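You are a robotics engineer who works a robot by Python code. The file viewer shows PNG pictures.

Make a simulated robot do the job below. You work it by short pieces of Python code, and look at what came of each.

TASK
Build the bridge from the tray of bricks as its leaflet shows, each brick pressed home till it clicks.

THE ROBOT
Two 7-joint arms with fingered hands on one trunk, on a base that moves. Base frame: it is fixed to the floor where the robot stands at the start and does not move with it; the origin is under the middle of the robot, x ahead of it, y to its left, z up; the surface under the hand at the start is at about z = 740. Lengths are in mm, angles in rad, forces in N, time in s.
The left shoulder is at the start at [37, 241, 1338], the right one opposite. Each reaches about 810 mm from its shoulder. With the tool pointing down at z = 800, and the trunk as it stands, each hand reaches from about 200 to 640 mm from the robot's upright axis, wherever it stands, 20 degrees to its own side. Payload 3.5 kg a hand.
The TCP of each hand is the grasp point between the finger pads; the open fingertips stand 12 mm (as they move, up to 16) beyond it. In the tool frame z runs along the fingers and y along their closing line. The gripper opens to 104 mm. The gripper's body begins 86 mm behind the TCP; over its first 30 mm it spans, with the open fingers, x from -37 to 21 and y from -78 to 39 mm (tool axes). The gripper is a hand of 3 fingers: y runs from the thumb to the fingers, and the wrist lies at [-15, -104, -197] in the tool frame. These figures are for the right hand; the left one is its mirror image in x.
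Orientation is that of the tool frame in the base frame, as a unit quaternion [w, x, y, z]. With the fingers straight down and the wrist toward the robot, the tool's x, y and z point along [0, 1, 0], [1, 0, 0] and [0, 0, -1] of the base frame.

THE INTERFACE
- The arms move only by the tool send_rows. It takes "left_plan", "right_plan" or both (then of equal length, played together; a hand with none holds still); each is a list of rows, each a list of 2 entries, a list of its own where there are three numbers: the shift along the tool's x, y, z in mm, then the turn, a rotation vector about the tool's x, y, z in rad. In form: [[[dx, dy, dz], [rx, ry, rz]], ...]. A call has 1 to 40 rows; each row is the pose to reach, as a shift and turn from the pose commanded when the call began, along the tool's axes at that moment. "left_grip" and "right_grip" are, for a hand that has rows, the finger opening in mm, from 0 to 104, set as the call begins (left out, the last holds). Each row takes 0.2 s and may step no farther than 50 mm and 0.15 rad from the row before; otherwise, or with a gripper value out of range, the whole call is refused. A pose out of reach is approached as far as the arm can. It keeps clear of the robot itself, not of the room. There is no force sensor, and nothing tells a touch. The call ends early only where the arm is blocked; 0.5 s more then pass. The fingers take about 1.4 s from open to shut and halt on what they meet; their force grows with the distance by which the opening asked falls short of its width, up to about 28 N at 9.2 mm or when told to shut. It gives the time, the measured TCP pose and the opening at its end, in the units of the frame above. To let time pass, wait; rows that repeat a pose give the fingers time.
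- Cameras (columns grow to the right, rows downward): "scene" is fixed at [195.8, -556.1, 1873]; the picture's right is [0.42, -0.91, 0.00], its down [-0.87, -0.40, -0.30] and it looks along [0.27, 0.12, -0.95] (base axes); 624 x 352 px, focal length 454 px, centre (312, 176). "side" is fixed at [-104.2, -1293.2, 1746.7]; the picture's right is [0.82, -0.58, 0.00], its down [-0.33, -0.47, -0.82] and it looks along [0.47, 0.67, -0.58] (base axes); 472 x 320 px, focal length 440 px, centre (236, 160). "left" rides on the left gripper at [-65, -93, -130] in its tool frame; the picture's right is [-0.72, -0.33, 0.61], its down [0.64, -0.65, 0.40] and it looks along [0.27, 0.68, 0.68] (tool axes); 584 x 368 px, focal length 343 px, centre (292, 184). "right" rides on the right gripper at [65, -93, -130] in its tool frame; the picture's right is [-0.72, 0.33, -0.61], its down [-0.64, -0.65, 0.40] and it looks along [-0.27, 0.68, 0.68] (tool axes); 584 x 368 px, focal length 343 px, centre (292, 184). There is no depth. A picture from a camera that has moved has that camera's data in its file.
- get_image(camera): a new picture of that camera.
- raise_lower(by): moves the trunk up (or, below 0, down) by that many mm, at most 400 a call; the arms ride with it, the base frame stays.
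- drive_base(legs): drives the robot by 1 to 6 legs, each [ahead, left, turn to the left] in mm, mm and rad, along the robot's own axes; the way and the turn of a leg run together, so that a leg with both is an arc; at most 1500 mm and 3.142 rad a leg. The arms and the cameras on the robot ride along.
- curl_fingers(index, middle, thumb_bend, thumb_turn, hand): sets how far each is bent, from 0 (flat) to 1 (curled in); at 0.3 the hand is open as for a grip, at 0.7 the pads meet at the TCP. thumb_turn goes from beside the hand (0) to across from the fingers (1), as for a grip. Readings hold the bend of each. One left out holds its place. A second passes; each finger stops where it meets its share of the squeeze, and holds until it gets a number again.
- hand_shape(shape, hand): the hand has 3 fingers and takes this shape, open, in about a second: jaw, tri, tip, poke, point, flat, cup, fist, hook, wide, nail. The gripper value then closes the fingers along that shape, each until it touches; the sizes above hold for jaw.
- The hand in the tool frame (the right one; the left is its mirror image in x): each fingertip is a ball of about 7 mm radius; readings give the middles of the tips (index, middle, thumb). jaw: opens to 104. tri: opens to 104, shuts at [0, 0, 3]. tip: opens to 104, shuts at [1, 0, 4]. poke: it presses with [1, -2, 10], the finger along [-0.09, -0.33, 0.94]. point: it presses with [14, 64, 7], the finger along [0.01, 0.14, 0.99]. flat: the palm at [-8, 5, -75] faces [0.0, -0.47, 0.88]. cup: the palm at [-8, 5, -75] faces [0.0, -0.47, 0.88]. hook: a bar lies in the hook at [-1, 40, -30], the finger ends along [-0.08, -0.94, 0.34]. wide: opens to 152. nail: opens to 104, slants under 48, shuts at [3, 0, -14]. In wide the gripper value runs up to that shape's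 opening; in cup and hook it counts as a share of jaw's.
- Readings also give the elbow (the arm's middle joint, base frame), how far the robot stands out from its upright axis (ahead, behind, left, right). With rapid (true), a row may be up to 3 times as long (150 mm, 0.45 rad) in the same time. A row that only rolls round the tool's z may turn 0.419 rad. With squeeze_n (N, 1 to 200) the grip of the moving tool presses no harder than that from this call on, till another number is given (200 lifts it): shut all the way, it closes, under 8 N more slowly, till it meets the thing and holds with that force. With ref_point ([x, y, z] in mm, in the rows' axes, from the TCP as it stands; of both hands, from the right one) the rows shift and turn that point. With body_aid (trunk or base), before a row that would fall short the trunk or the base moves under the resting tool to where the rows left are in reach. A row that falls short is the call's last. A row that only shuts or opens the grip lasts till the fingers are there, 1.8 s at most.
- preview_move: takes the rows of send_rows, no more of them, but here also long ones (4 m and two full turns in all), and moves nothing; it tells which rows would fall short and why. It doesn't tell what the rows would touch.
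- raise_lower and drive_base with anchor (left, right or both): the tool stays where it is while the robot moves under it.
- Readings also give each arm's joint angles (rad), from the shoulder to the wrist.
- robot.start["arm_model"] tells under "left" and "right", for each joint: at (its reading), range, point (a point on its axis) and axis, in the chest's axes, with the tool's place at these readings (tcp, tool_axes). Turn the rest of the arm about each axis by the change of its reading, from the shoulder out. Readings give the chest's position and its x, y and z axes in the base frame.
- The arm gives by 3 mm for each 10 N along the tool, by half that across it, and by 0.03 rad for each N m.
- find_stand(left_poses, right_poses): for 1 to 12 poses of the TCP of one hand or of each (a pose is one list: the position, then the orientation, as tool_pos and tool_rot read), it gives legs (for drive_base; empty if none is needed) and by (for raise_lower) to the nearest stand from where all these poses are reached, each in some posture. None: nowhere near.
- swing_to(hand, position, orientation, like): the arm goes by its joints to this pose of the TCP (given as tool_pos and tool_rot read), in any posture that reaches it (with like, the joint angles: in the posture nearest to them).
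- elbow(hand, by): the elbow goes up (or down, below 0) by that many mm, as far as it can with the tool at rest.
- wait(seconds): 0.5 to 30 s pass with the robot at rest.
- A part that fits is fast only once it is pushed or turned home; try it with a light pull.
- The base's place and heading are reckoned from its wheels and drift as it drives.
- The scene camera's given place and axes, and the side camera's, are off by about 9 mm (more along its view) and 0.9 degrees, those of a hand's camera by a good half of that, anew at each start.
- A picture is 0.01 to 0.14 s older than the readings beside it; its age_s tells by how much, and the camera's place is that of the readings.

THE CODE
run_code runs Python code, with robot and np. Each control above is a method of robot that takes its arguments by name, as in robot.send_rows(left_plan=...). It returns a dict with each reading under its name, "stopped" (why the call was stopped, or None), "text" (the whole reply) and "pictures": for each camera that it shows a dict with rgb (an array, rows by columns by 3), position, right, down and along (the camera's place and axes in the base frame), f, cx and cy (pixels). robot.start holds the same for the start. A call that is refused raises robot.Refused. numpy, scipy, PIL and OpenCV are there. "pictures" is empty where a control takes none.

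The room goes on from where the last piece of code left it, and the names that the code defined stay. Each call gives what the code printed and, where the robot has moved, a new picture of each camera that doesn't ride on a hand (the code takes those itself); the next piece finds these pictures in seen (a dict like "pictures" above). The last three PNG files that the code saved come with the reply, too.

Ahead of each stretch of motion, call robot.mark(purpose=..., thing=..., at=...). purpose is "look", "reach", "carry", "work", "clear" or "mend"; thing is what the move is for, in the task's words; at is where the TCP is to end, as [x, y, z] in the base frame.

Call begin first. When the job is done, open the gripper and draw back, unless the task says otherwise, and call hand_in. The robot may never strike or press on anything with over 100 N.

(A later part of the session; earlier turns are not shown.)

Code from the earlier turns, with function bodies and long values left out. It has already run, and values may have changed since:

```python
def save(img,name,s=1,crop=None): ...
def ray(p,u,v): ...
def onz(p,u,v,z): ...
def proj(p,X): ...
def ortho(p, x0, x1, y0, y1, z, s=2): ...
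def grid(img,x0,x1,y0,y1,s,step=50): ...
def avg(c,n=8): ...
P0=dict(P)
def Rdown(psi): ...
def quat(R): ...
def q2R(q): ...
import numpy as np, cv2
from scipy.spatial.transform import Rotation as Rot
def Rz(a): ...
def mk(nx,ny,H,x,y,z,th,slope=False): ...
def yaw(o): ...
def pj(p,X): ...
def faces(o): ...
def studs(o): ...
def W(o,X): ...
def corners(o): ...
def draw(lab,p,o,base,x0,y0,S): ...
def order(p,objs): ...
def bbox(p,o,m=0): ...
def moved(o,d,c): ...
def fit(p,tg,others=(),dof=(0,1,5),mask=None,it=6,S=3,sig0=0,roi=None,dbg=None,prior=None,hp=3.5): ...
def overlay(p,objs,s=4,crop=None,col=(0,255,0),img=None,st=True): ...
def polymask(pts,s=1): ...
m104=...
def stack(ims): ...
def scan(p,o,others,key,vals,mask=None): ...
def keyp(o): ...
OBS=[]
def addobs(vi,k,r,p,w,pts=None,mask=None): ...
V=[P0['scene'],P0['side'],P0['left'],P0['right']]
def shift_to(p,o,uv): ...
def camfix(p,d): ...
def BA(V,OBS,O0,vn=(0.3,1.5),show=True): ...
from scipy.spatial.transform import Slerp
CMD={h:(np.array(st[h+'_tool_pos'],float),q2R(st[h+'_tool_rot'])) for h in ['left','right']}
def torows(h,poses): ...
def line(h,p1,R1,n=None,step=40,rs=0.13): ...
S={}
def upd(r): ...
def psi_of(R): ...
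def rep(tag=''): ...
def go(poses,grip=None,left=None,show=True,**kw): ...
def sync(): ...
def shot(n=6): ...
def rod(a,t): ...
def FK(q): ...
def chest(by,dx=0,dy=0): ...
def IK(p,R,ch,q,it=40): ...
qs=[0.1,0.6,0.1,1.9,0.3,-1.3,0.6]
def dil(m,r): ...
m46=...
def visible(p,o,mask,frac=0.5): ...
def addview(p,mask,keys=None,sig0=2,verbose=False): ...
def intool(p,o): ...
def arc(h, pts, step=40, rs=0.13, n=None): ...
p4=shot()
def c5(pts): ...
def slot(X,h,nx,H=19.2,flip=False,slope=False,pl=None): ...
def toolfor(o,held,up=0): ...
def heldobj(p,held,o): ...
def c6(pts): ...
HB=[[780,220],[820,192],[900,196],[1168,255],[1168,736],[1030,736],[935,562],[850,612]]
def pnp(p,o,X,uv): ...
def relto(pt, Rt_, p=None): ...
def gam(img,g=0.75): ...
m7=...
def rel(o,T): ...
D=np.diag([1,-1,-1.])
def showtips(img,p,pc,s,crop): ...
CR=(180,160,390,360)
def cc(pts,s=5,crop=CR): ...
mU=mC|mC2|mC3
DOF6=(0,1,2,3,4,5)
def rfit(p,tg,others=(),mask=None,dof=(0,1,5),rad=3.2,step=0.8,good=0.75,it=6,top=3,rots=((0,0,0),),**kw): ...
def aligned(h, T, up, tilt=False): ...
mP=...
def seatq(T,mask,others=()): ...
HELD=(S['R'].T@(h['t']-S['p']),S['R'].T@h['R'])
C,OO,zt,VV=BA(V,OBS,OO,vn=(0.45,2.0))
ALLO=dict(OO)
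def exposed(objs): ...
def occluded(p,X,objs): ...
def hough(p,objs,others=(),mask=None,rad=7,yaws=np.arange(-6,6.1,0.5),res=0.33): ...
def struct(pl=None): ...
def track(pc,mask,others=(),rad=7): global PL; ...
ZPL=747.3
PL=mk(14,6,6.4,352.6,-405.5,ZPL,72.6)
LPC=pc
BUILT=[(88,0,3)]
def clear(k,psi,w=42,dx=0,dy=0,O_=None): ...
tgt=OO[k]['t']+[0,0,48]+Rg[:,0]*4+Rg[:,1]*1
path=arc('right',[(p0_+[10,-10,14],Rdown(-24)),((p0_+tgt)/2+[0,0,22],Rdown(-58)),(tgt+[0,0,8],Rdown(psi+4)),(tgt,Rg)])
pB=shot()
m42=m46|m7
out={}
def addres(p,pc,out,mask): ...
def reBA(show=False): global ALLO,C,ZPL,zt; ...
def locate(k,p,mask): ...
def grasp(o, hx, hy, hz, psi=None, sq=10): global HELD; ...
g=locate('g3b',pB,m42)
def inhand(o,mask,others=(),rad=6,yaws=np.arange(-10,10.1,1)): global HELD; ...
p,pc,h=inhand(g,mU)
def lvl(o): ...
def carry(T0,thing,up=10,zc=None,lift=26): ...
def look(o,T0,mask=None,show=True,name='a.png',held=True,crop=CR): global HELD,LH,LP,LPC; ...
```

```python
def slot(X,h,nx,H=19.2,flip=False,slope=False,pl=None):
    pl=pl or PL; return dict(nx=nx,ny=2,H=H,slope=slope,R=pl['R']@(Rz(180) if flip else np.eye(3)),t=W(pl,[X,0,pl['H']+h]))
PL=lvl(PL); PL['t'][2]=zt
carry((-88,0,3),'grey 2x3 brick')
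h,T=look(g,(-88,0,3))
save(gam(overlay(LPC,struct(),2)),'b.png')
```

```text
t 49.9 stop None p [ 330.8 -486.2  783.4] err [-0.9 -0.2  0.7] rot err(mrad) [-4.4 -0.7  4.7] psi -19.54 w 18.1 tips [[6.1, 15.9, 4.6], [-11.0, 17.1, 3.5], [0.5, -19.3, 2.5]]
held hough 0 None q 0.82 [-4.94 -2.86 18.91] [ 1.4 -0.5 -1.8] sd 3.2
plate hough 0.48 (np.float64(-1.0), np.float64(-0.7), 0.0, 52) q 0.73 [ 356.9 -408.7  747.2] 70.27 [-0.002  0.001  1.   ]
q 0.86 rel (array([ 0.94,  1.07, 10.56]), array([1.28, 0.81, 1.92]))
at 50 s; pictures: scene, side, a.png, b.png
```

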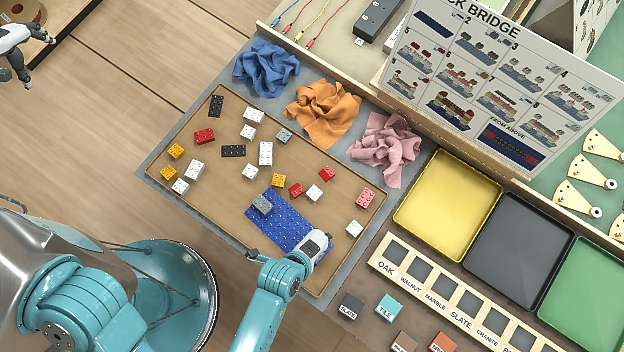

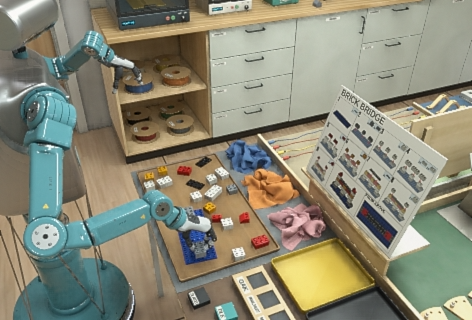

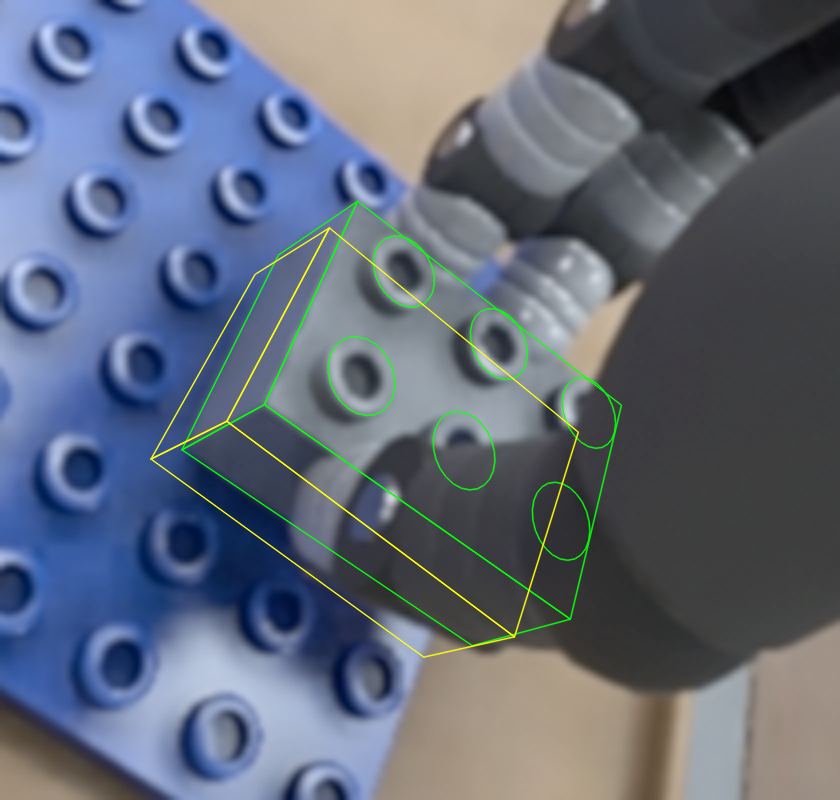

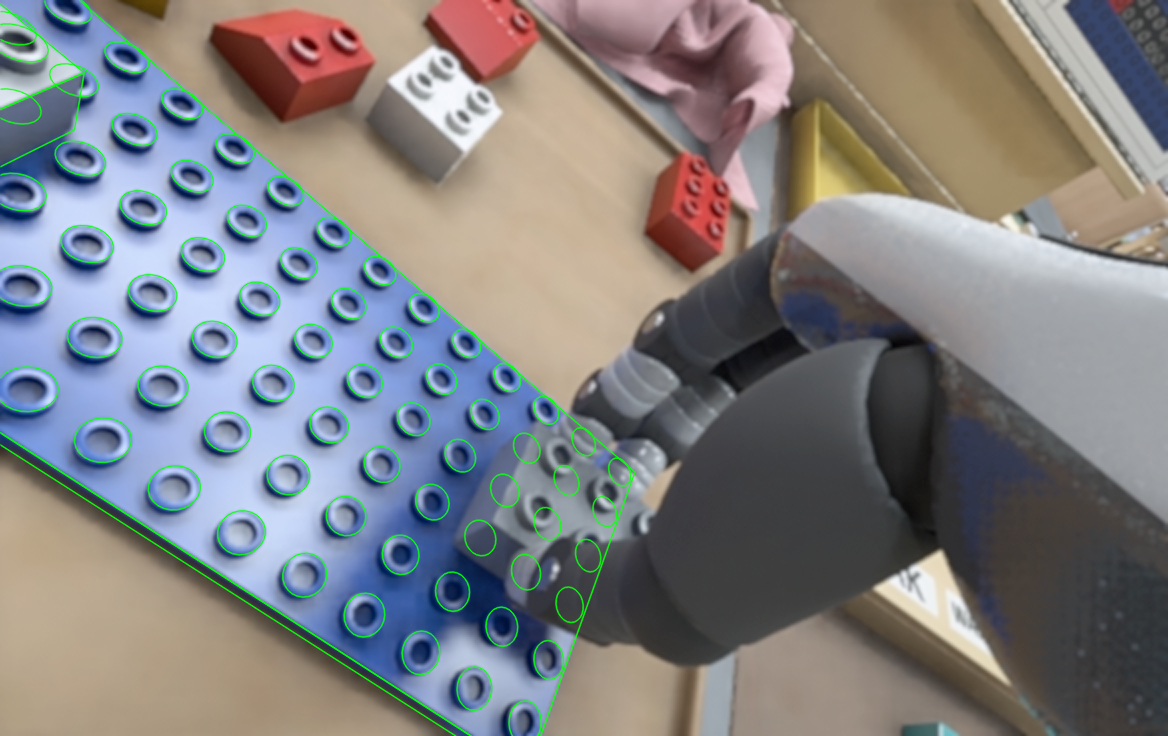

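```python
mG=dil(polymask([cc([(393,218),(425,178),(428,128),(478,98),(528,58),(556,10),(575,0)],4)+HB+cc([(800,640),(720,692),(640,697),(560,652),(490,657),(440,637),(340,597),(293,557),(288,508),(328,458),(410,430),(480,438),(558,428),(590,375),(580,335),(548,338),(500,300),(470,275)],4)],2),2)
h,T=look(g,(-88,0,3),mask=mG,show=False)
r=fit(LPC,h,struct(),mask=mG,dof=DOF6,it=6,S=5); print(r['q'],r['sd'],rel(r['o'],T))
robot.mark(purpose='work',thing='grey 2x3 brick',at=aligned(h,T,0)[0].tolist())
go([aligned(h,T,7),aligned(h,T,4.5),aligned(h,T,2.5),aligned(h,T,1)])
h,T=look(g,(-88,0,3),mask=mG)
```

```text
held hough 0.52 (np.float64(0.0), np.float64(0.0), 0.0, 3) q 0.83 [-5.1  -2.61 19.31] [ 1.4 -0.5 -1.8] sd 3.9
plate hough 0.49 (np.float64(-0.3), np.float64(0.0), 0.0, 54) q 0.72 [ 356.9 -408.7  747.2] 70.26 [-0.002  0.001  1.   ]
q 0.83 rel (array([ 0.98,  0.89, 10.31]), array([1.14, 0.54, 1.98]))
0.8309327755364367 [0.08273065 0.10554717 0.14305337 0.0435098  0.04897001 0.02897531] (array([ 1.  ,  1.08, 10.48]), array([1.26, 0.66, 1.92]))
 t 51.1 stop None p [ 333.6 -486.5  775.9] err [1.2 0.9 2.5] rot err(mrad) [-5.  -3.4  0.5] psi -21.76 w 17.5 tips [[6.4, 16.2, 5.2], [-10.1, 18.2, 3.9], [0.5, -19.3, 2.5]]
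held hough 0.51 (np.float64(-1.3), np.float64(0.0), 2.0, 3) q 0.83 [-6.11 -3.65 18.89] [ 1.1 -1.7 -2.3] sd 5.8
plate hough 0.49 (np.float64(0.3), np.float64(1.0), 0.5, 51) q 0.72 [ 357.2 -407.5  747.8] 70.55 [-0.001  0.001  1.   ]
q 0.84 rel (array([-0.45, -0.46,  2.54]), array([ 0.63,  1.91, -0.04]))
at 51 s; pictures: scene, side, a.png
```

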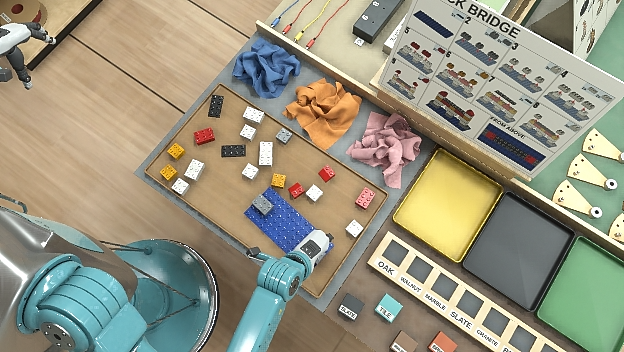

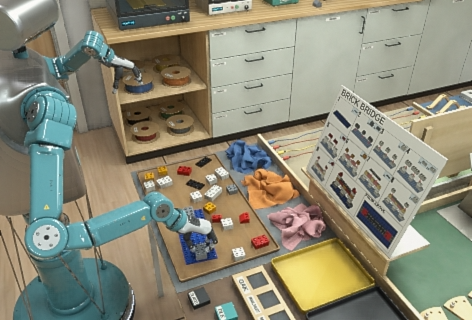

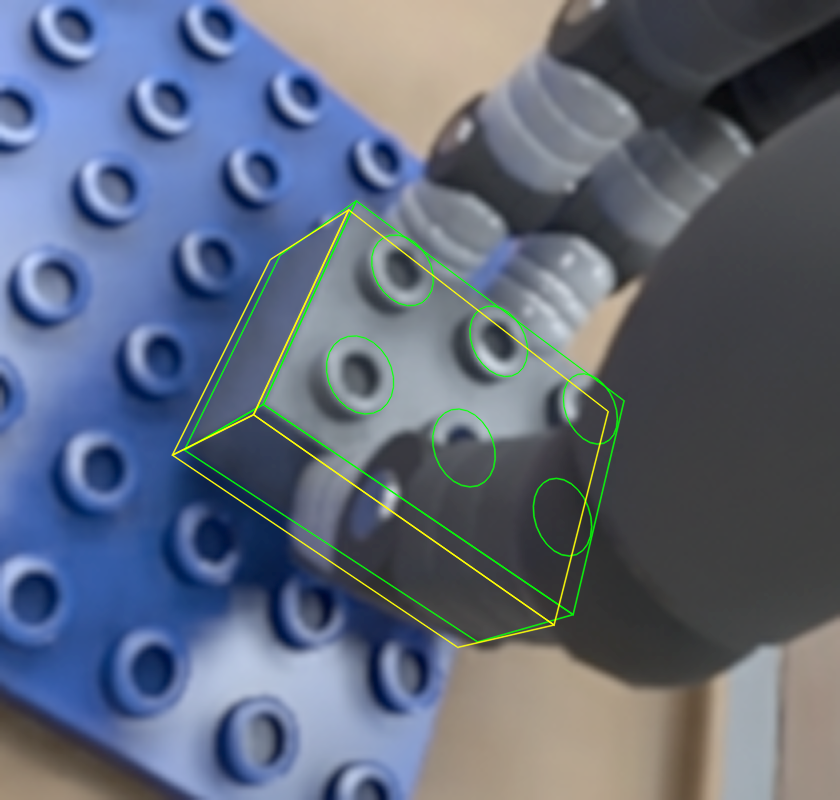

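```python
p0_,R0_=CMD['right']; sh_=R0_@[HELD[0][0]+1.2,HELD[0][1]+0.5,0]
go([(p0_+[0,0,2.5],R0_),(p0_+[0,0,5],R0_),(p0_+[0,0,16],R0_),(p0_+sh_*0.5+[0,0,25],R0_)],grip=38)
go([(p0_+sh_+[0,0,25],R0_),(p0_+sh_+[0,0,24.5],R0_),(p0_+sh_+[0,0,23.5],R0_)],grip=4,squeeze_n=200)
print(S['right_bend'])
p=shot(4); pc=camfix(p,C['right']); print(p['sd'])
save(showtips(gam(overlay(pc,[h],4,CR)),p,pc,4,np.array(CR)),'a.png')
```

```text
t 52.4 stop None p [ 330.7 -487.7  798.5] err [0.6 1.5 0.1] rot err(mrad) [-6.1 -1.7  3.3] psi -21.6 w 34.9 tips [[5.9, 25.6, 4.1], [-11.0, 25.7, 4.2], [-0.1, -27.1, 2.9]]
 t 53.4 stop None p [ 327.  -491.3  796.9] err [-0.8 -0.4 -0. ] rot err(mrad) [-6.1 -1.7  3.3] psi -21.6 w 8.9 tips [[6.0, 11.1, 3.9], [-11.2, 14.1, 3.6], [0.0, -12.9, 3.4]]
[0.66, 0.65, 0.67, 1.0]
6.099287808168749
at 53 s; pictures: scene, side, a.png
```

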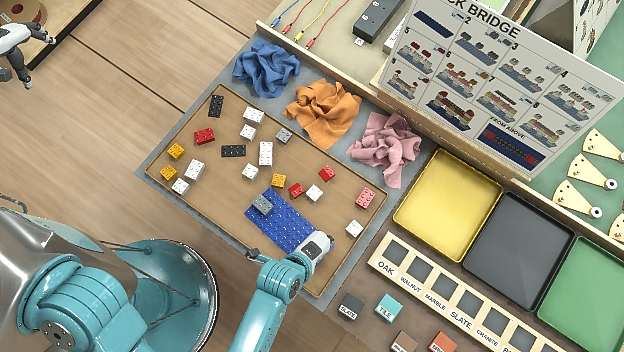

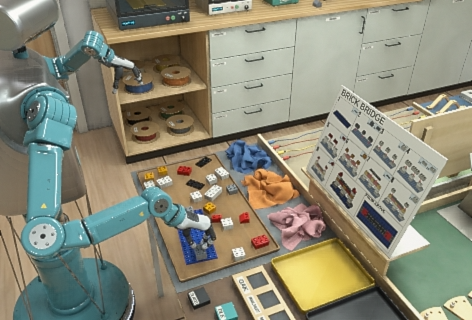

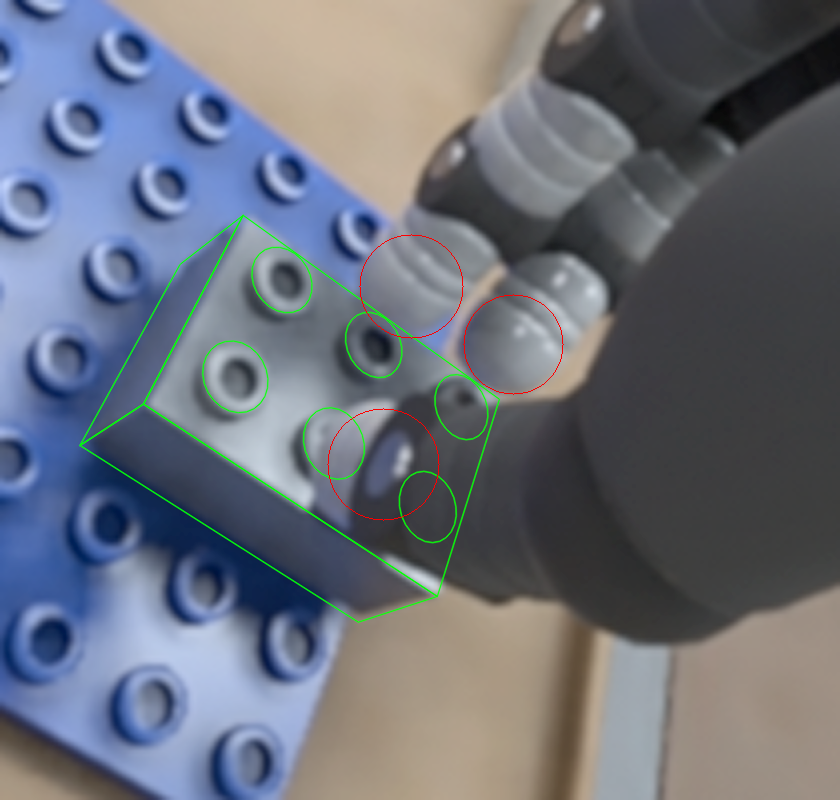

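```python
p0_,R0_=CMD['right']; pp=p0_+[0.5,0.3,0]
def atz(p,z): return np.r_[p[:2],z]
go([(atz(pp,z),R0_) for z in [795.5,793,789,784,779,776]],grip=1)
print(S['right_bend'])
mT=dil(polymask([cc([(350,290),(400,215),(415,170),(460,115),(540,50),(575,0)],4)+HB+cc([(800,600),(700,645),(600,640),(500,610),(380,560),(310,510),(300,440),(350,390),(350,340)],4)],2),4)
h,T=look(g,(-88,0,3),mask=mT,held=False); seatq(T,mT,struct()[1:])
```

```text
t 55.1 stop None p [ 329.2 -491.3  779.7] err [ 0.9 -0.7  3.7] rot err(mrad) [-7.7 -2.8  3.3] psi -21.6 w 0.1 tips [[3.4, -20.6, -6.7], [-9.8, -8.1, -3.5], [-2.2, 21.8, -10.3]]
[0.79, 0.76, 0.82, 1.0]
plate hough 0.48 (np.float64(-2.3), np.float64(-2.0), -1.0, 50) q 0.72 [ 355.4 -409.9  747.3] 69.67 [-0.002  0.002  1.   ]
q 0.69 rel (array([-0.48, -1.21,  0.76]), array([-7.93,  0.17,  0.08]))
as seated q 0.142 shift only 0.219 [-0.64 -0.13 -0.29]
at 55 s; pictures: scene, side, a.png
```

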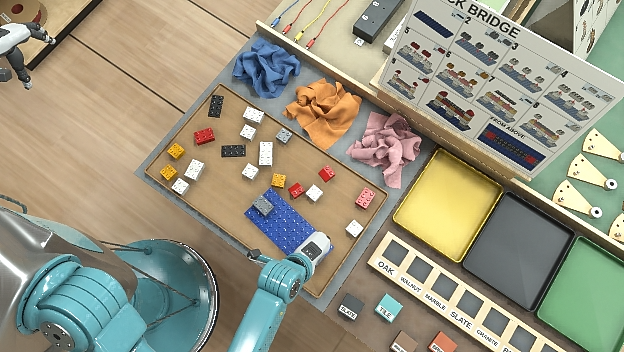

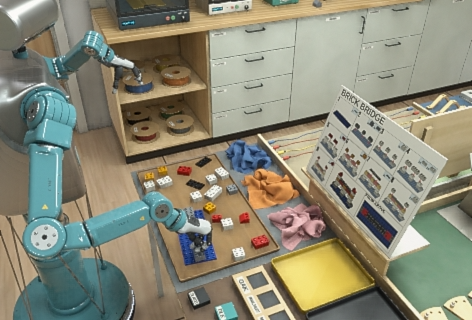

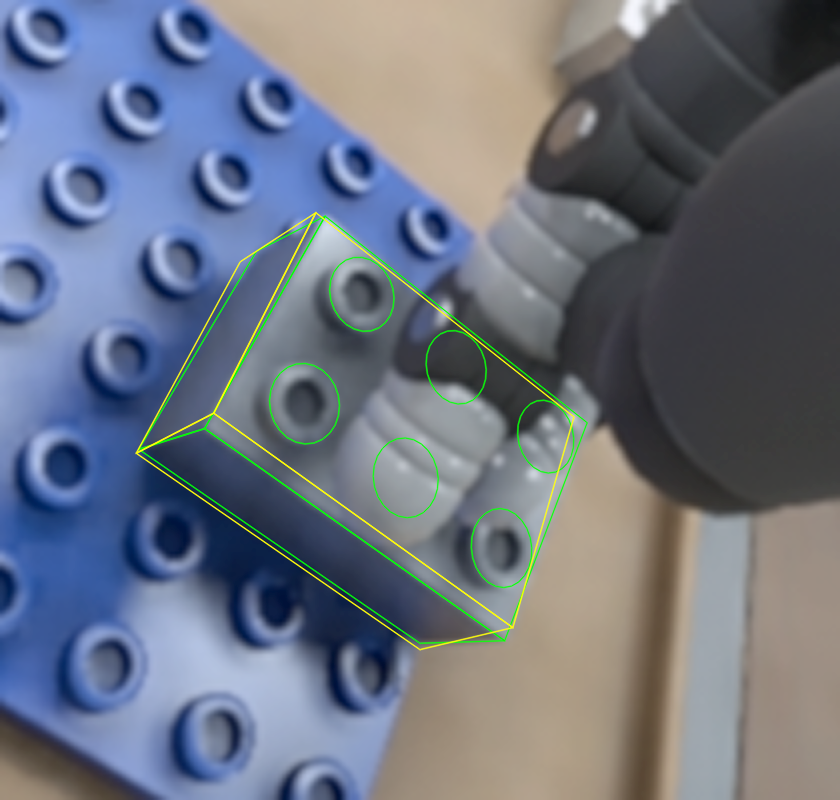

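```python
p0_,R0_=CMD['right']
robot.mark(purpose='mend',thing='grey 2x3 brick',at=atz(p0_,804).tolist())
go([(atz(p0_,790),R0_),(atz(p0_,804),R0_)])
r=robot.hand_shape(shape='poke',hand='right'); upd(r); rep(); print(S['right_bend'])
mP0=dil(polymask([[[530,500],[545,455],[580,440],[615,380],[650,355],[700,310],[770,245],[790,220]]+HB[1:-1]+[[760,628],[700,645],[660,665],[600,650],[575,600],[555,555],[545,525]]],2),3)
mP1=dil(polymask([cc([(480,430),(470,380),(530,330),(580,280),(660,205),(680,150),(800,50),(850,0)])+HB[1:-1]+[[760,690],[700,720],[660,715]]+cc([(640,770),(570,680),(555,620),(510,590),(510,500)])],2),3)
mK=mP0|mP1
h,T=look(g,(-88,0,3),mask=mK,held=False)
```

```text
t 56.0 stop None p [ 327.9 -490.   805.1] err [-0.4  0.6  1.1] rot err(mrad) [-3.3 -2.2  3.3] psi -21.6 w 0.1 tips [[3.9, -17.8, -6.6], [-9.2, -6.4, -3.0], [-1.9, 23.0, -10.3]]
 t 57.6 stop None p [ 328.  -489.8  805.2] err [-0.3  0.8  1.2] rot err(mrad) [-4.4 -0.6  3.3] psi -21.6 w 0.1 tips [[1.3, 7.5, 5.3], [-7.7, -4.4, -43.1], [11.6, 1.8, -39.0]]
[0.64, 0.91, 1.0, 0.93]
plate hough 0.45 (np.float64(2.0), np.float64(0.0), 0.0, 51) q 0.71 [ 356.8 -409.7  749.3] 69.53 [-0.005 -0.     1.   ]
q 0.77 rel (array([-0.71, -1.18,  0.66]), array([-7.94,  0.78, -0.06]))
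at 58 s; pictures: scene, side, a.png
```

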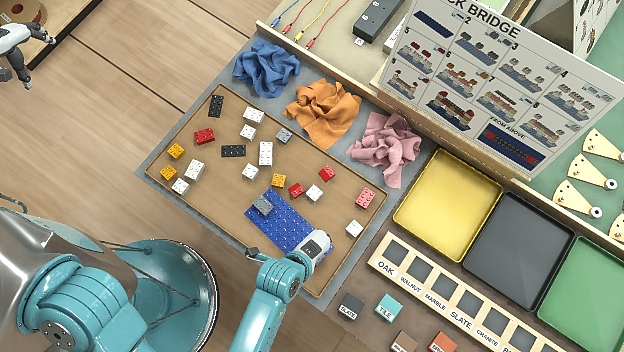

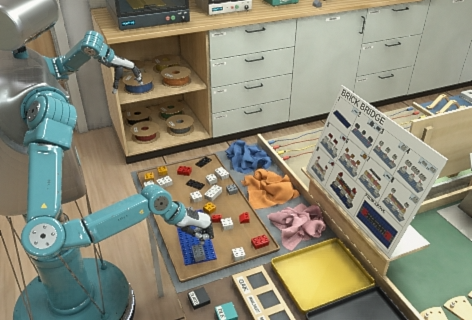

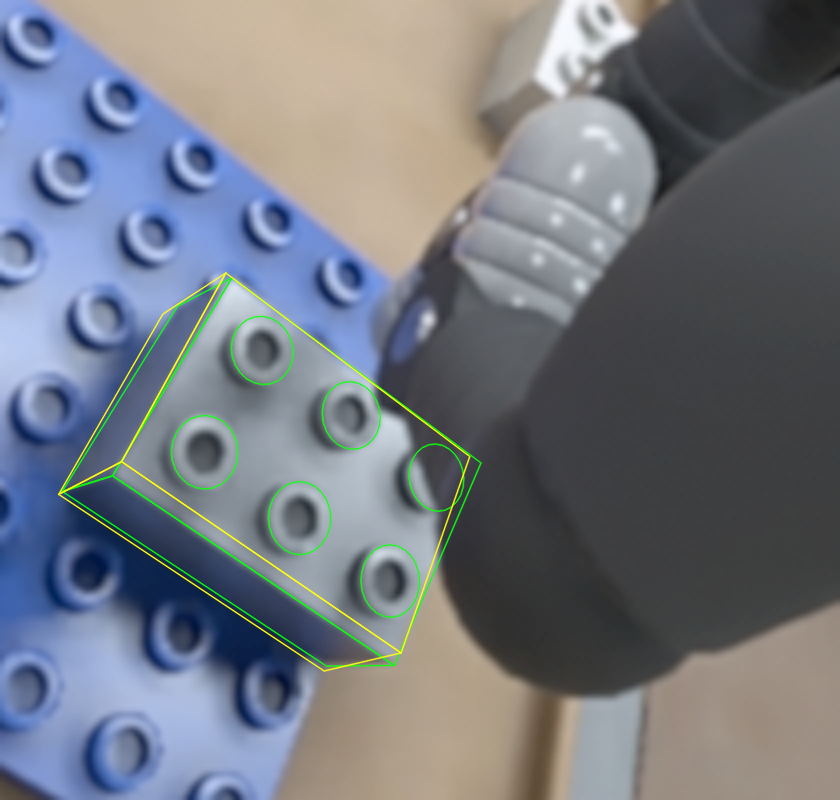

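```python
TIP0=np.array([1.3,6.3,5.2])
def poke(X,depth=14,thing='brick',off=None,R=None):
    # X: place of the finger ball's middle at first touch
    p0_,R0_=CMD['right']; R0_=R0_ if R is None else R
    off=(p0_-S['p']) if off is None else off
    c=X-R0_@TIP0+off; robot.mark(purpose='work',thing=thing,at=(c+R0_@[0,10,5]).tolist())
    pr=[(0,-3),(0.5,0.3),(5.5,3.5),(9,7.5),(10,(7.5+depth)/2),(10.5,depth)]
    rows=[(c+R0_@[0,y,z],R0_) for y,z in pr]
    d=np.linalg.norm(rows[0][0]-p0_)
    if d>16: rows=[(p0_*0.35+rows[0][0]*0.65+[0,0,2],R0_)]+rows
    go(rows); print('press force about',round((S['p'][2]-CMD['right'][0][2]+off[2])/0.3),'N')
    global PK; PK=(c,R0_)
def unpoke(up=20):
    c,R0_=PK; return [(c+R0_@[0,y,z],R0_) for y,z in [(9.5,7.5),(5.5,3),(1,-1),(0,-up)]]
poke(W(h,[0,-7,23.4])+[0,0,6.4],13.5,'grey 2x3 brick')
h,T=look(g,(-88,0,3),mask=mP,held=False); seatq(T,mP,struct()[1:])
```

```text
t 59.2 stop None p [ 336.3 -496.3  782.9] err [2.1 1.3 5. ] rot err(mrad) [ -7.7 -10.    6.1] psi -21.44 w 0.1 tips [[1.4, -0.8, 2.4], [-9.0, -5.2, -46.7], [5.6, -3.3, -40.6]]
press force about 13 N
plate hough 0.49 (np.float64(-0.7), np.float64(0.3), 0.0, 48) q 0.73 [ 356.1 -409.5  747.5] 69.49 [-0.002 -0.001  1.   ]
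q 0.76 rel (array([-0.16, -0.41,  0.59]), array([0.07, 2.46, 0.32]))
as seated q 0.357 shift only 0.593 [1.1  0.03 1.02]
at 59 s; pictures: scene, side, a.png
```

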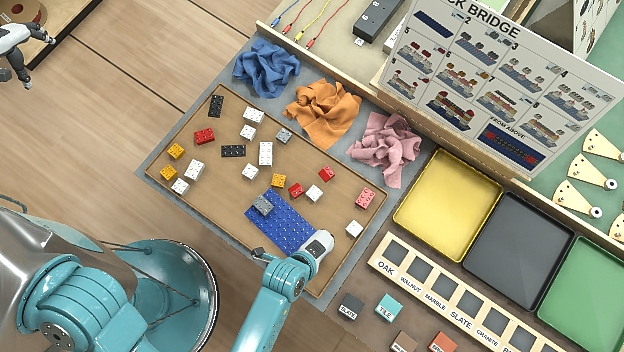

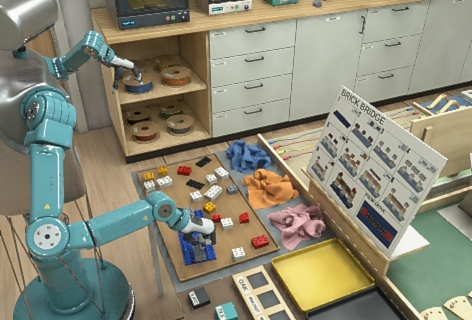

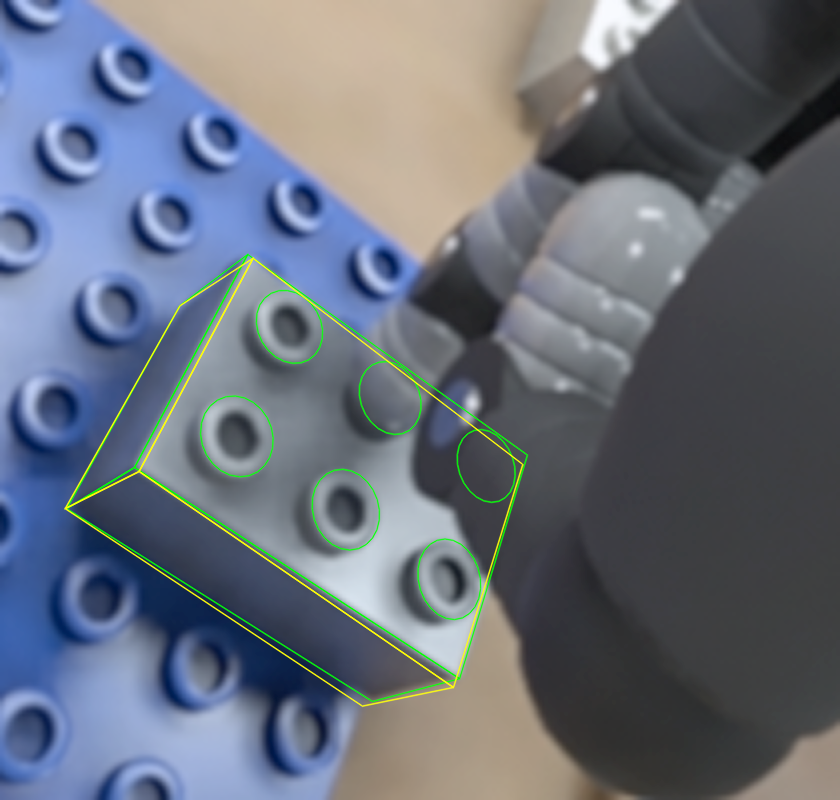

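```python
c,R0_=PK
go([(c+R0_@[0,11,17],R0_),(c+R0_@[0,11.5,21],R0_)])
h,T=look(g,(-88,0,3),mask=mP,held=False); seatq(T,mP,struct()[1:])
```

```text
t 62.3 stop None p [ 338.5 -498.4  781.7] err [ 3.4 -0.4 11.3] rot err(mrad) [ -9.3 -18.4   3.3] psi -21.6 w 0.1 tips [[2.5, -1.5, 1.0], [-9.0, -5.2, -46.7], [5.3, -2.6, -40.9]]
plate hough 0.49 (np.float64(-1.3), np.float64(0.3), 0.0, 45) q 0.72 [ 354.7 -409.4  748. ] 69.51 [-0.003  0.002  1.   ]
q 0.8 rel (array([-0.11, -0.41,  0.23]), array([2.95, 0.02, 0.21]))
as seated q 0.216 shift only 0.314 [-1.29 -2.42 -3.11]
at 62 s; pictures: scene, side, a.png
```

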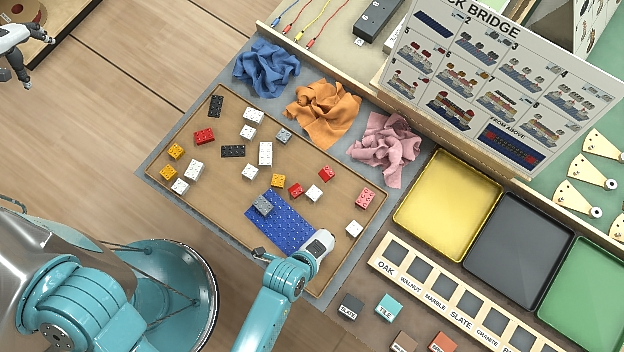

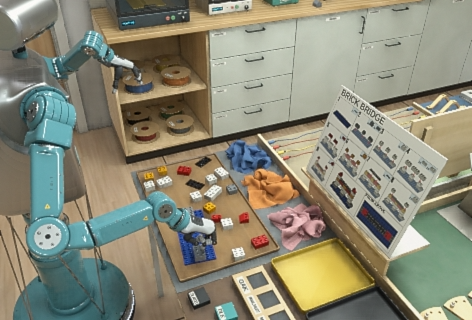

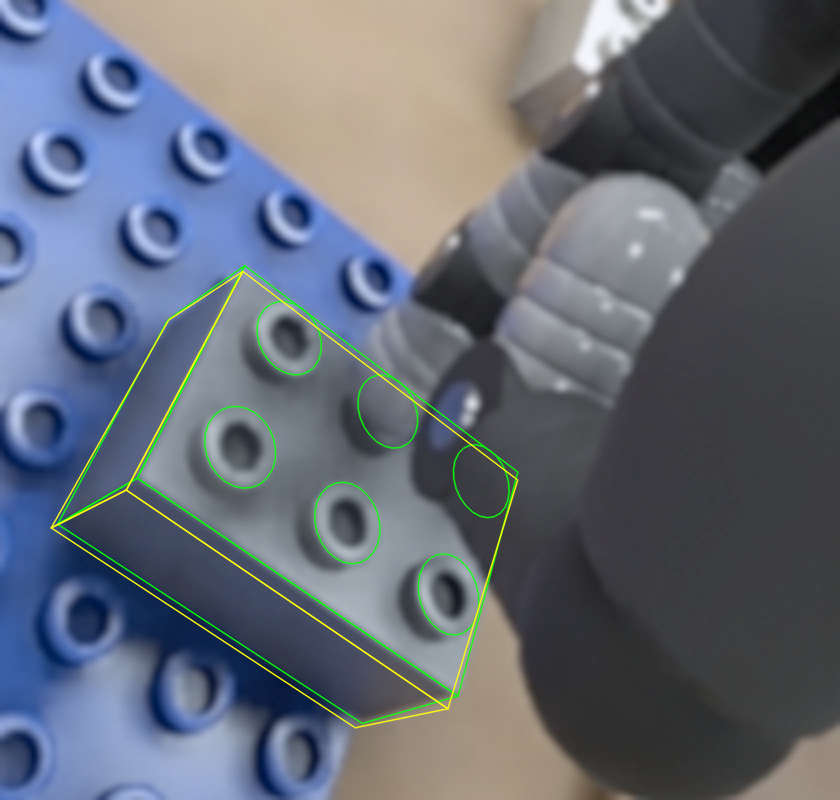

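```python
def poke(X,depth=19,thing='brick',off=np.zeros(3),R=None,pre=()):
    global PK
    p0_,R0_=CMD['right']; R0_=R0_ if R is None else R
    c=X-R0_@TIP0+off; robot.mark(purpose='work',thing=thing,at=(c+R0_@[0,7,5]).tolist())
    pr=[(0,-3),(0.5,0.3),(4.5,3.5),(7,7.5),(7.5,(7.5+depth)/2),(7.5,depth)]
    rows=[(c+R0_@[0,y,z],R0_) for y,z in pr]
    d=np.linalg.norm(rows[0][0]-p0_)
    if d>16 and not pre: rows=[(p0_*0.35+rows[0][0]*0.65+[0,0,2],R0_)]+rows
    go(list(pre)+rows); print('press force about',round((S['p'][2]-CMD['right'][0][2]+off[2])/0.3),'N')
    PK=(c,R0_)
def unpoke(up=20):
    c,R0_=PK; return [(c+R0_@[0,y,z],R0_) for y,z in [(7,7.5),(4.5,3),(1,-1),(0,-up)]]
c,R0_=PK
pre=[(c+R0_@[0,y,z],R0_) for y,z in [(10,11),(6,6),(1,0.5)]]
T=lvl(T); T['t'][2]=zt+6.4
poke(W(T,[0,0,23.4+0.8])+[0,0,6.1]+R0_@[0,0.8,0],17,'grey 2x3 brick',off=np.array([0.3,-0.6,-0.8]),pre=pre)
h,T=look(g,(-88,0,3),mask=mP,held=False); seatq(T,mP,struct()[1:])
```

```text
t 64.4 stop None p [ 328.1 -493.5  778.4] err [2.5 0.8 6.6] rot err(mrad) [ -4.9 -10.6   5. ] psi -21.51 w 0.1 tips [[3.5, -6.2, 1.6], [-8.7, -3.3, -47.5], [5.5, -4.0, -40.7]]
press force about 19 N
plate hough 0.45 (np.float64(-2.3), np.float64(3.6), -1.0, 51) q 0.72 [ 352.  -405.7  749. ] 68.53 [-0.003  0.002  1.   ]
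q 0.79 rel (array([-0.19, -1.09, -0.39]), array([ 2.05, -0.26,  0.12]))
as seated q 0.219 shift only 0.547 [-1.16 -2.75 -2.77]
at 65 s; pictures: scene, side, a.png
```

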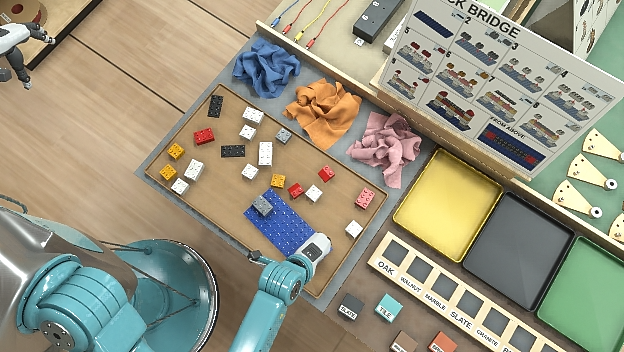

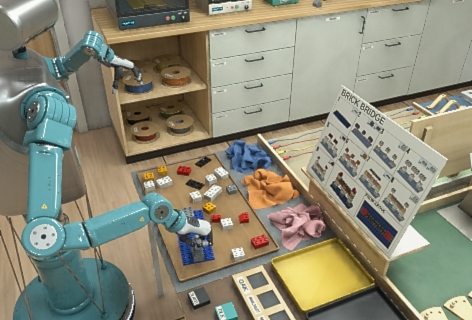

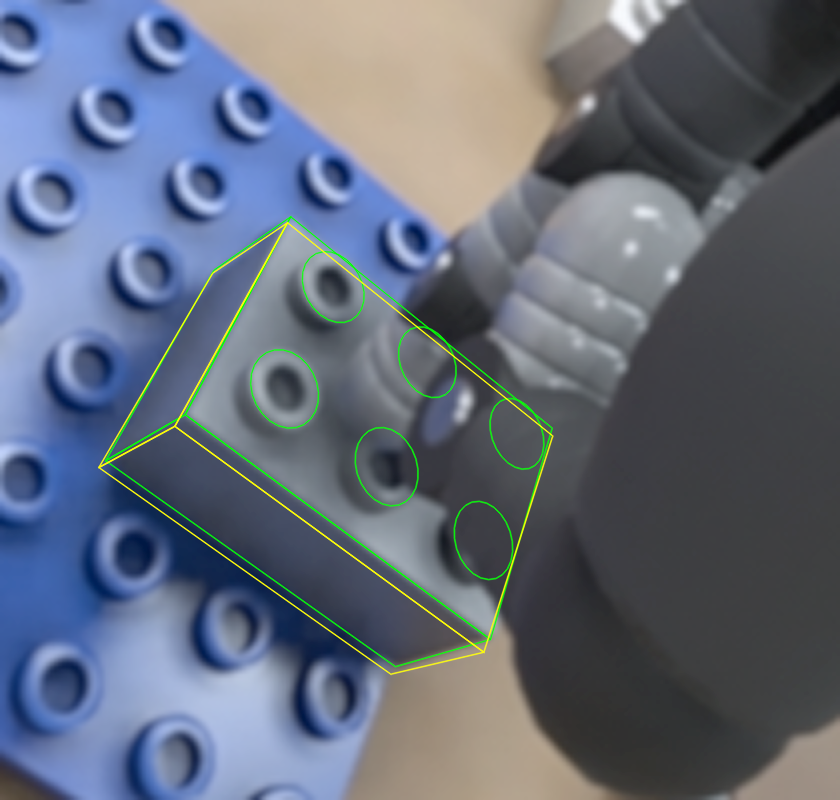

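```python
print(intool(LP,h)[0])
c,R0_=PK
go([(c+R0_@[0,6.5,20],R0_),(c+R0_@[0,5.5,23],R0_)])
h,T=look(g,(-88,0,3),mask=mP,held=False); seatq(T,mP,struct()[1:]); print(intool(LP,h)[0])
```

```text
[ 2.25894611 -9.03781413 23.06907489]
 t 65.6 stop None p [ 327.3 -493.6  778.6] err [ 3.6  0.  12.8] rot err(mrad) [ -7.6 -17.3   6.1] psi -21.44 w 0.1 tips [[3.5, -6.2, 1.6], [-9.1, -3.7, -47.3], [5.9, -2.6, -41.3]]
plate hough 0.49 (np.float64(-0.3), np.float64(-2.3), 0.0, 50) q 0.73 [ 352.  -408.3  747.2] 68.6 [-0.003  0.002  1.   ]
q 0.75 rel (array([ 0.19, -0.53, -0.18]), array([-0.86, -0.33,  0.49]))
as seated q 0.726 shift only 0.739 [-0.15 -0.42 -0.71]
[ 0.66579601 -8.03857944 24.77370093]
at 66 s; pictures: scene, side, a.png
```

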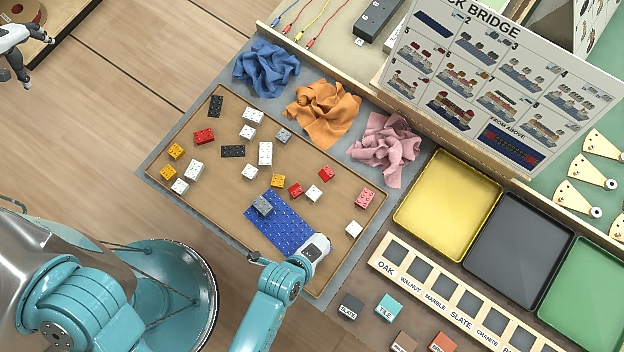

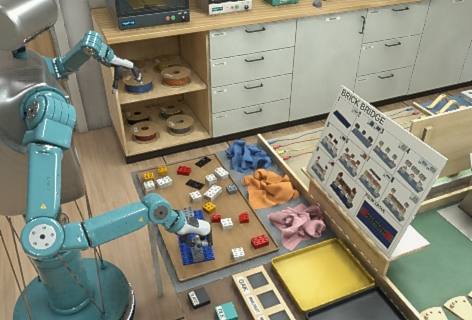

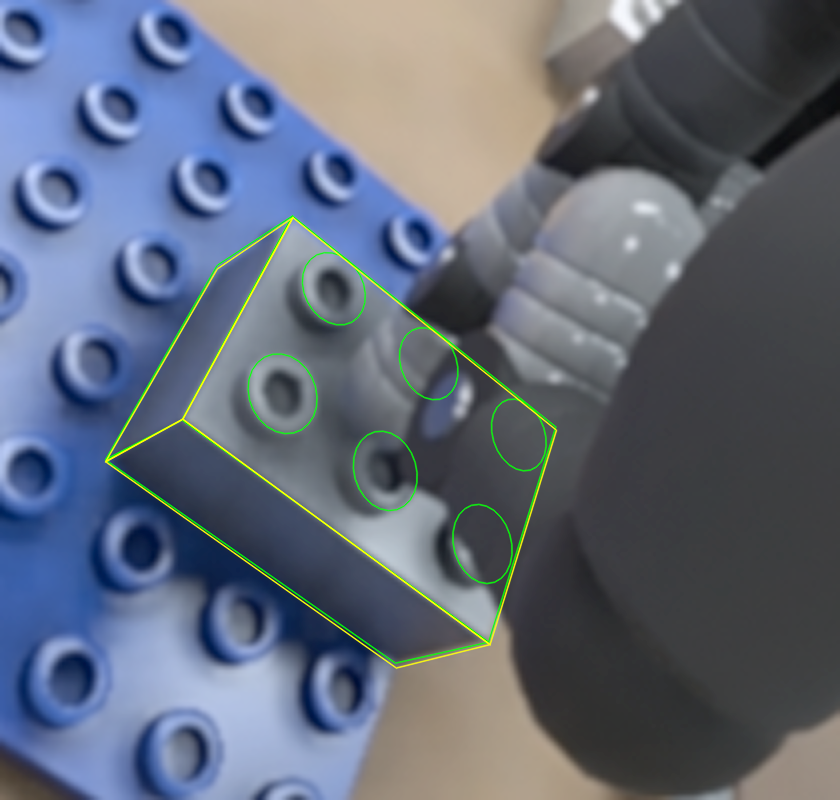

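```python
robot.mark(purpose='clear',thing='grey 2x3 brick',at=(PK[0]+[0,0,22]).tolist())
go(unpoke(22))
r=robot.hand_shape(shape='jaw',hand='right'); upd(r); rep()
h,T=look(g,(-88,0,3),mask=m104|m46,held=False); seatq(T,m104|m46,struct()[1:])
BUILT.append((-88,0,3)); OO.pop('g3b')
def orth2(p,x0,x1,y0,y1,z,s):
    return grid(ortho(camfix(p,C[p['cam']]),x0,x1,y0,y1,z,s),x0,x1,y0,y1,s,10)
save(np.hstack([orth2(p4,570,640,-350,-270,zt,6),orth2(P0['right'],570,640,-350,-270,zt,6),orth2(P0['scene'],570,640,-350,-270,zt,6)]),'b.png')
save(np.hstack([orth2(pB,520,590,-620,-500,zt,5),orth2(P0['scene'],520,590,-620,-500,zt,5)]),'c.png')
print(camfix(p4,C['right'])['position'],camfix(pB,C['right'])['position'])
```

```text
t 66.9 stop None p [ 318.4 -490.3  811.1] err [-0.2  1.3  0.3] rot err(mrad) [-6.1 -1.7  3.3] psi -21.6 w 0.1 tips [[2.1, 0.7, 2.8], [-9.1, -3.7, -47.3], [5.9, -2.6, -41.3]]
 t 67.8 stop None p [ 318.5 -490.3  811.1] err [-0.1  1.3  0.3] rot err(mrad) [-6.1 -1.7  3.3] psi -21.6 w 96.1 tips [[4.5, 50.0, 5.1], [-11.0, 55.0, 3.5], [-0.7, -54.0, 2.6]]
plate hough 0.45 (np.float64(6.9), np.float64(-5.9), 3.5, 52) q 0.7 [ 358.  -414.3  748.2] 71.96 [-0.004 -0.001  1.   ]
q 0.87 rel (array([ 0.23, -0.02, -0.35]), array([ 0.38, -0.3 ,  0.31]))
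as seated q 0.84 shift only 0.864 [ 0.03 -0.27 -0.52]
[ 468.43872905 -240.91876127  895.78612739] [ 556.30463552 -398.8854352   926.97922475]
at 68 s; pictures: scene, side, a.png, b.png, c.png
```

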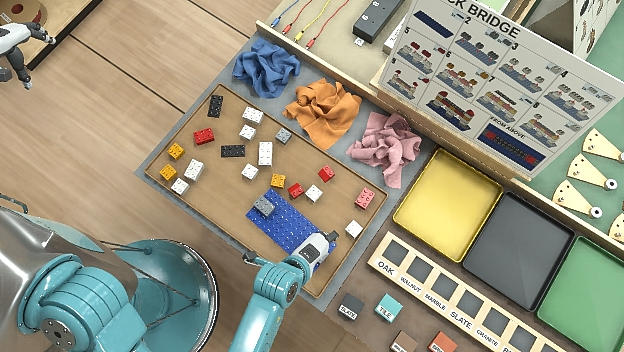

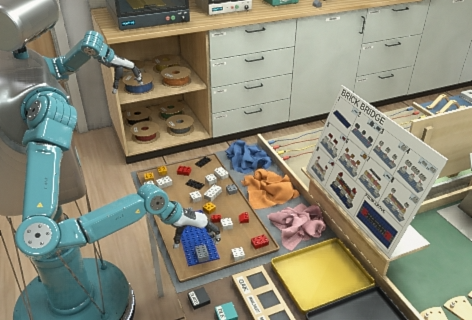

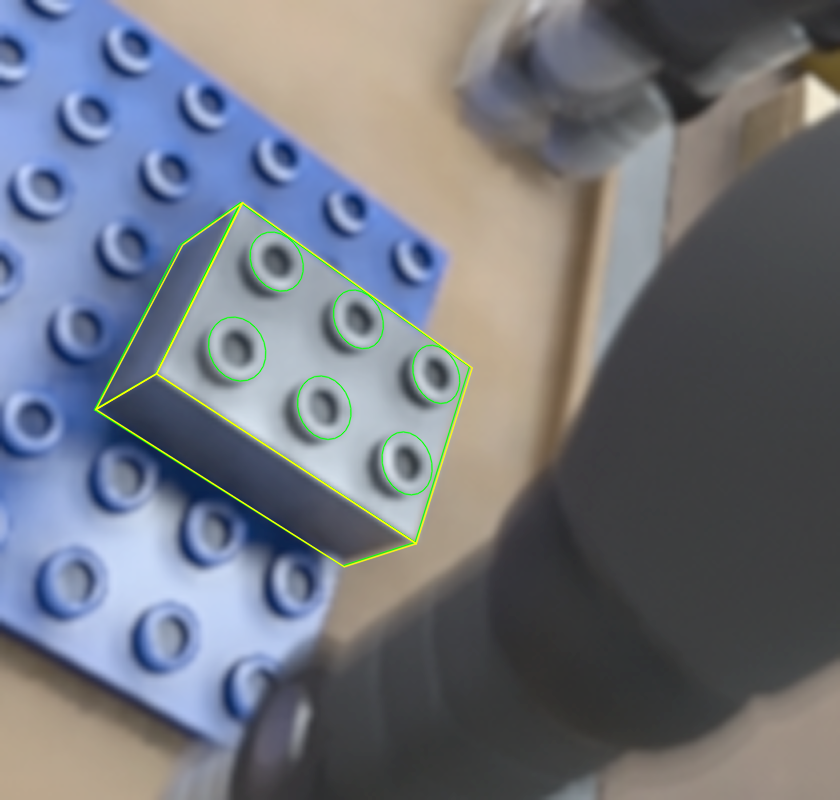

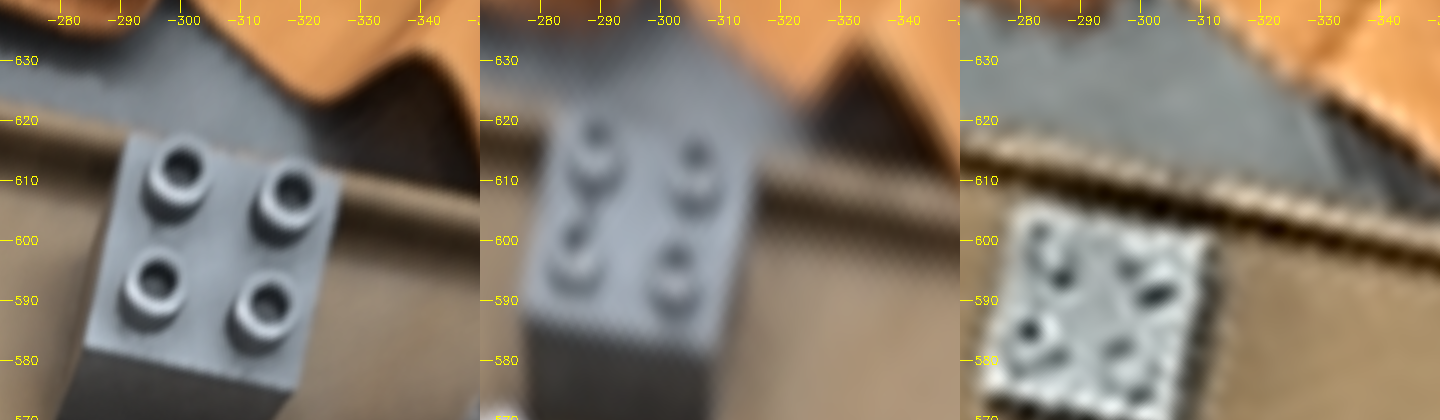

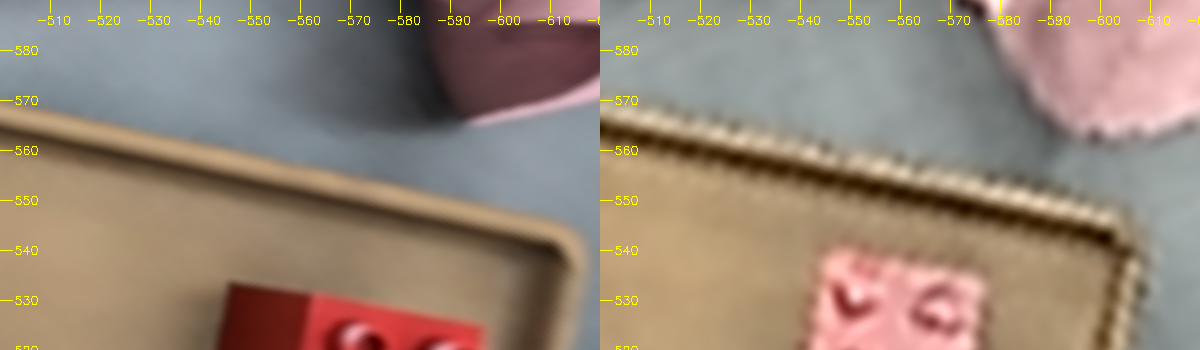

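```python
def reachpath(k,psi,hx=-1.5,hy=-1.5,up=48,zc=None,start=None):
    Rg=Rdown(psi); tgt=np.r_[OO[k]['t'][:2],zt]-Rg@[hx,hy,up]; p0_,R0_=start or CMD['right']; sl=Slerp([0,1],Rot.from_matrix([R0_,Rg]))
    dv=tgt-p0_; dv[2]=0; u=dv/np.linalg.norm(dv); zc=zc or max(p0_[2]+10,tgt[2]+22)
    w=[(np.r_[(p0_+u*14)[:2],max(p0_[2]+5,zc-8)],sl(0.06).as_matrix()),(np.r_[(p0_+dv*0.55)[:2],zc],sl(0.58).as_matrix()),(tgt-u*10+[0,0,9],sl(0.97).as_matrix()),(tgt,Rg)]
    return arc('right',w),tgt,Rg
for psi in [-102,78,-12]:
    path,tgt,Rg=reachpath('g2',psi)
    print(psi,len(path),robot.preview_move(right_plan=torows('right',path+[(tgt-[0,0,32],Rg)]))['text'].split('\n')[0], IK(tgt-[0,0,32],Rg,chest(-145),qs)[:3])
```

```text
-102 12 every row is in reach (array([ 0.95963695, -0.06314468, -0.0683017 ,  0.72892317, -0.61463858,
       -1.71834613,  1.83834497]), np.float64(0.27892317140619133), 4)
78 15 every row is in reach (array([ 1.0446181 ,  0.48182354, -0.64418252,  0.6357427 ,  1.45246925,
       -1.32861659, -1.5658404 ]), np.float64(0.18574269653574688), 4)
-12 10 every row is in reach (array([ 0.54022609,  0.42140196, -0.34519821,  1.5013946 ,  0.19441041,
       -1.16698926,  0.53694391]), np.float64(0.8228319577807992), 2)
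at 70 s; pictures: scene, side
```

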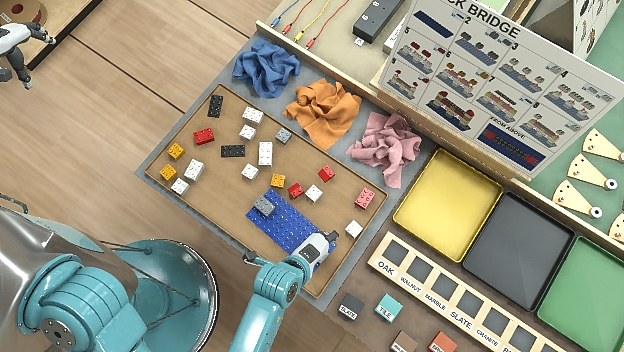

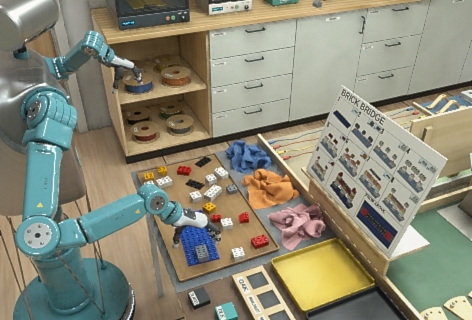

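```python
def reach(k,psi,thing,w=42,**kw):
    path,tgt,Rg=reachpath(k,psi,**kw)
    pv=robot.preview_move(right_plan=torows('right',path+[(atz(tgt,zt+14),Rg)]))['text']
    if not pv.startswith('every row'): print(pv); raise Exception('reach')
    robot.mark(purpose='reach',thing=thing,at=atz(tgt,zt+16).tolist())
    go(path,grip=w)
    for i in range(3):
        p=shot(3); o=locate(k,p,m42); 
        if i and np.linalg.norm(o['t']-last['t'])<0.3: break
        last=o
    global LP,LPC; LP=p; LPC=camfix(p,C['right'])
    return o
g=reach('g2',-102,'grey 2x2 brick')
save(gam(overlay(LPC,[g],2)),'b.png')
print(g['t']-OO['g2']['t'])
```

```text
t 75.3 stop None p [ 580.9 -297.1  795.8] err [-0.3  1.7  0.1] rot err(mrad) [ 1.6 -4.2  3.1] psi -101.82 w 39.5 tips [[6.2, 27.7, 4.4], [-11.1, 28.1, 4.0], [-0.2, -29.0, 3.1]]
g2 hough 0.56 (np.float64(1.3), np.float64(1.0), 0.5, 3) q 0.87 [ 581.8 -295.7  748.7] 78.0
g2 hough 0.56 (np.float64(1.3), np.float64(1.0), 0.5, 3) q 0.87 [ 581.8 -295.7  748.7] 78.0
[1.74638492 1.30152883 1.02172427]
at 75 s; pictures: scene, side, b.png
```

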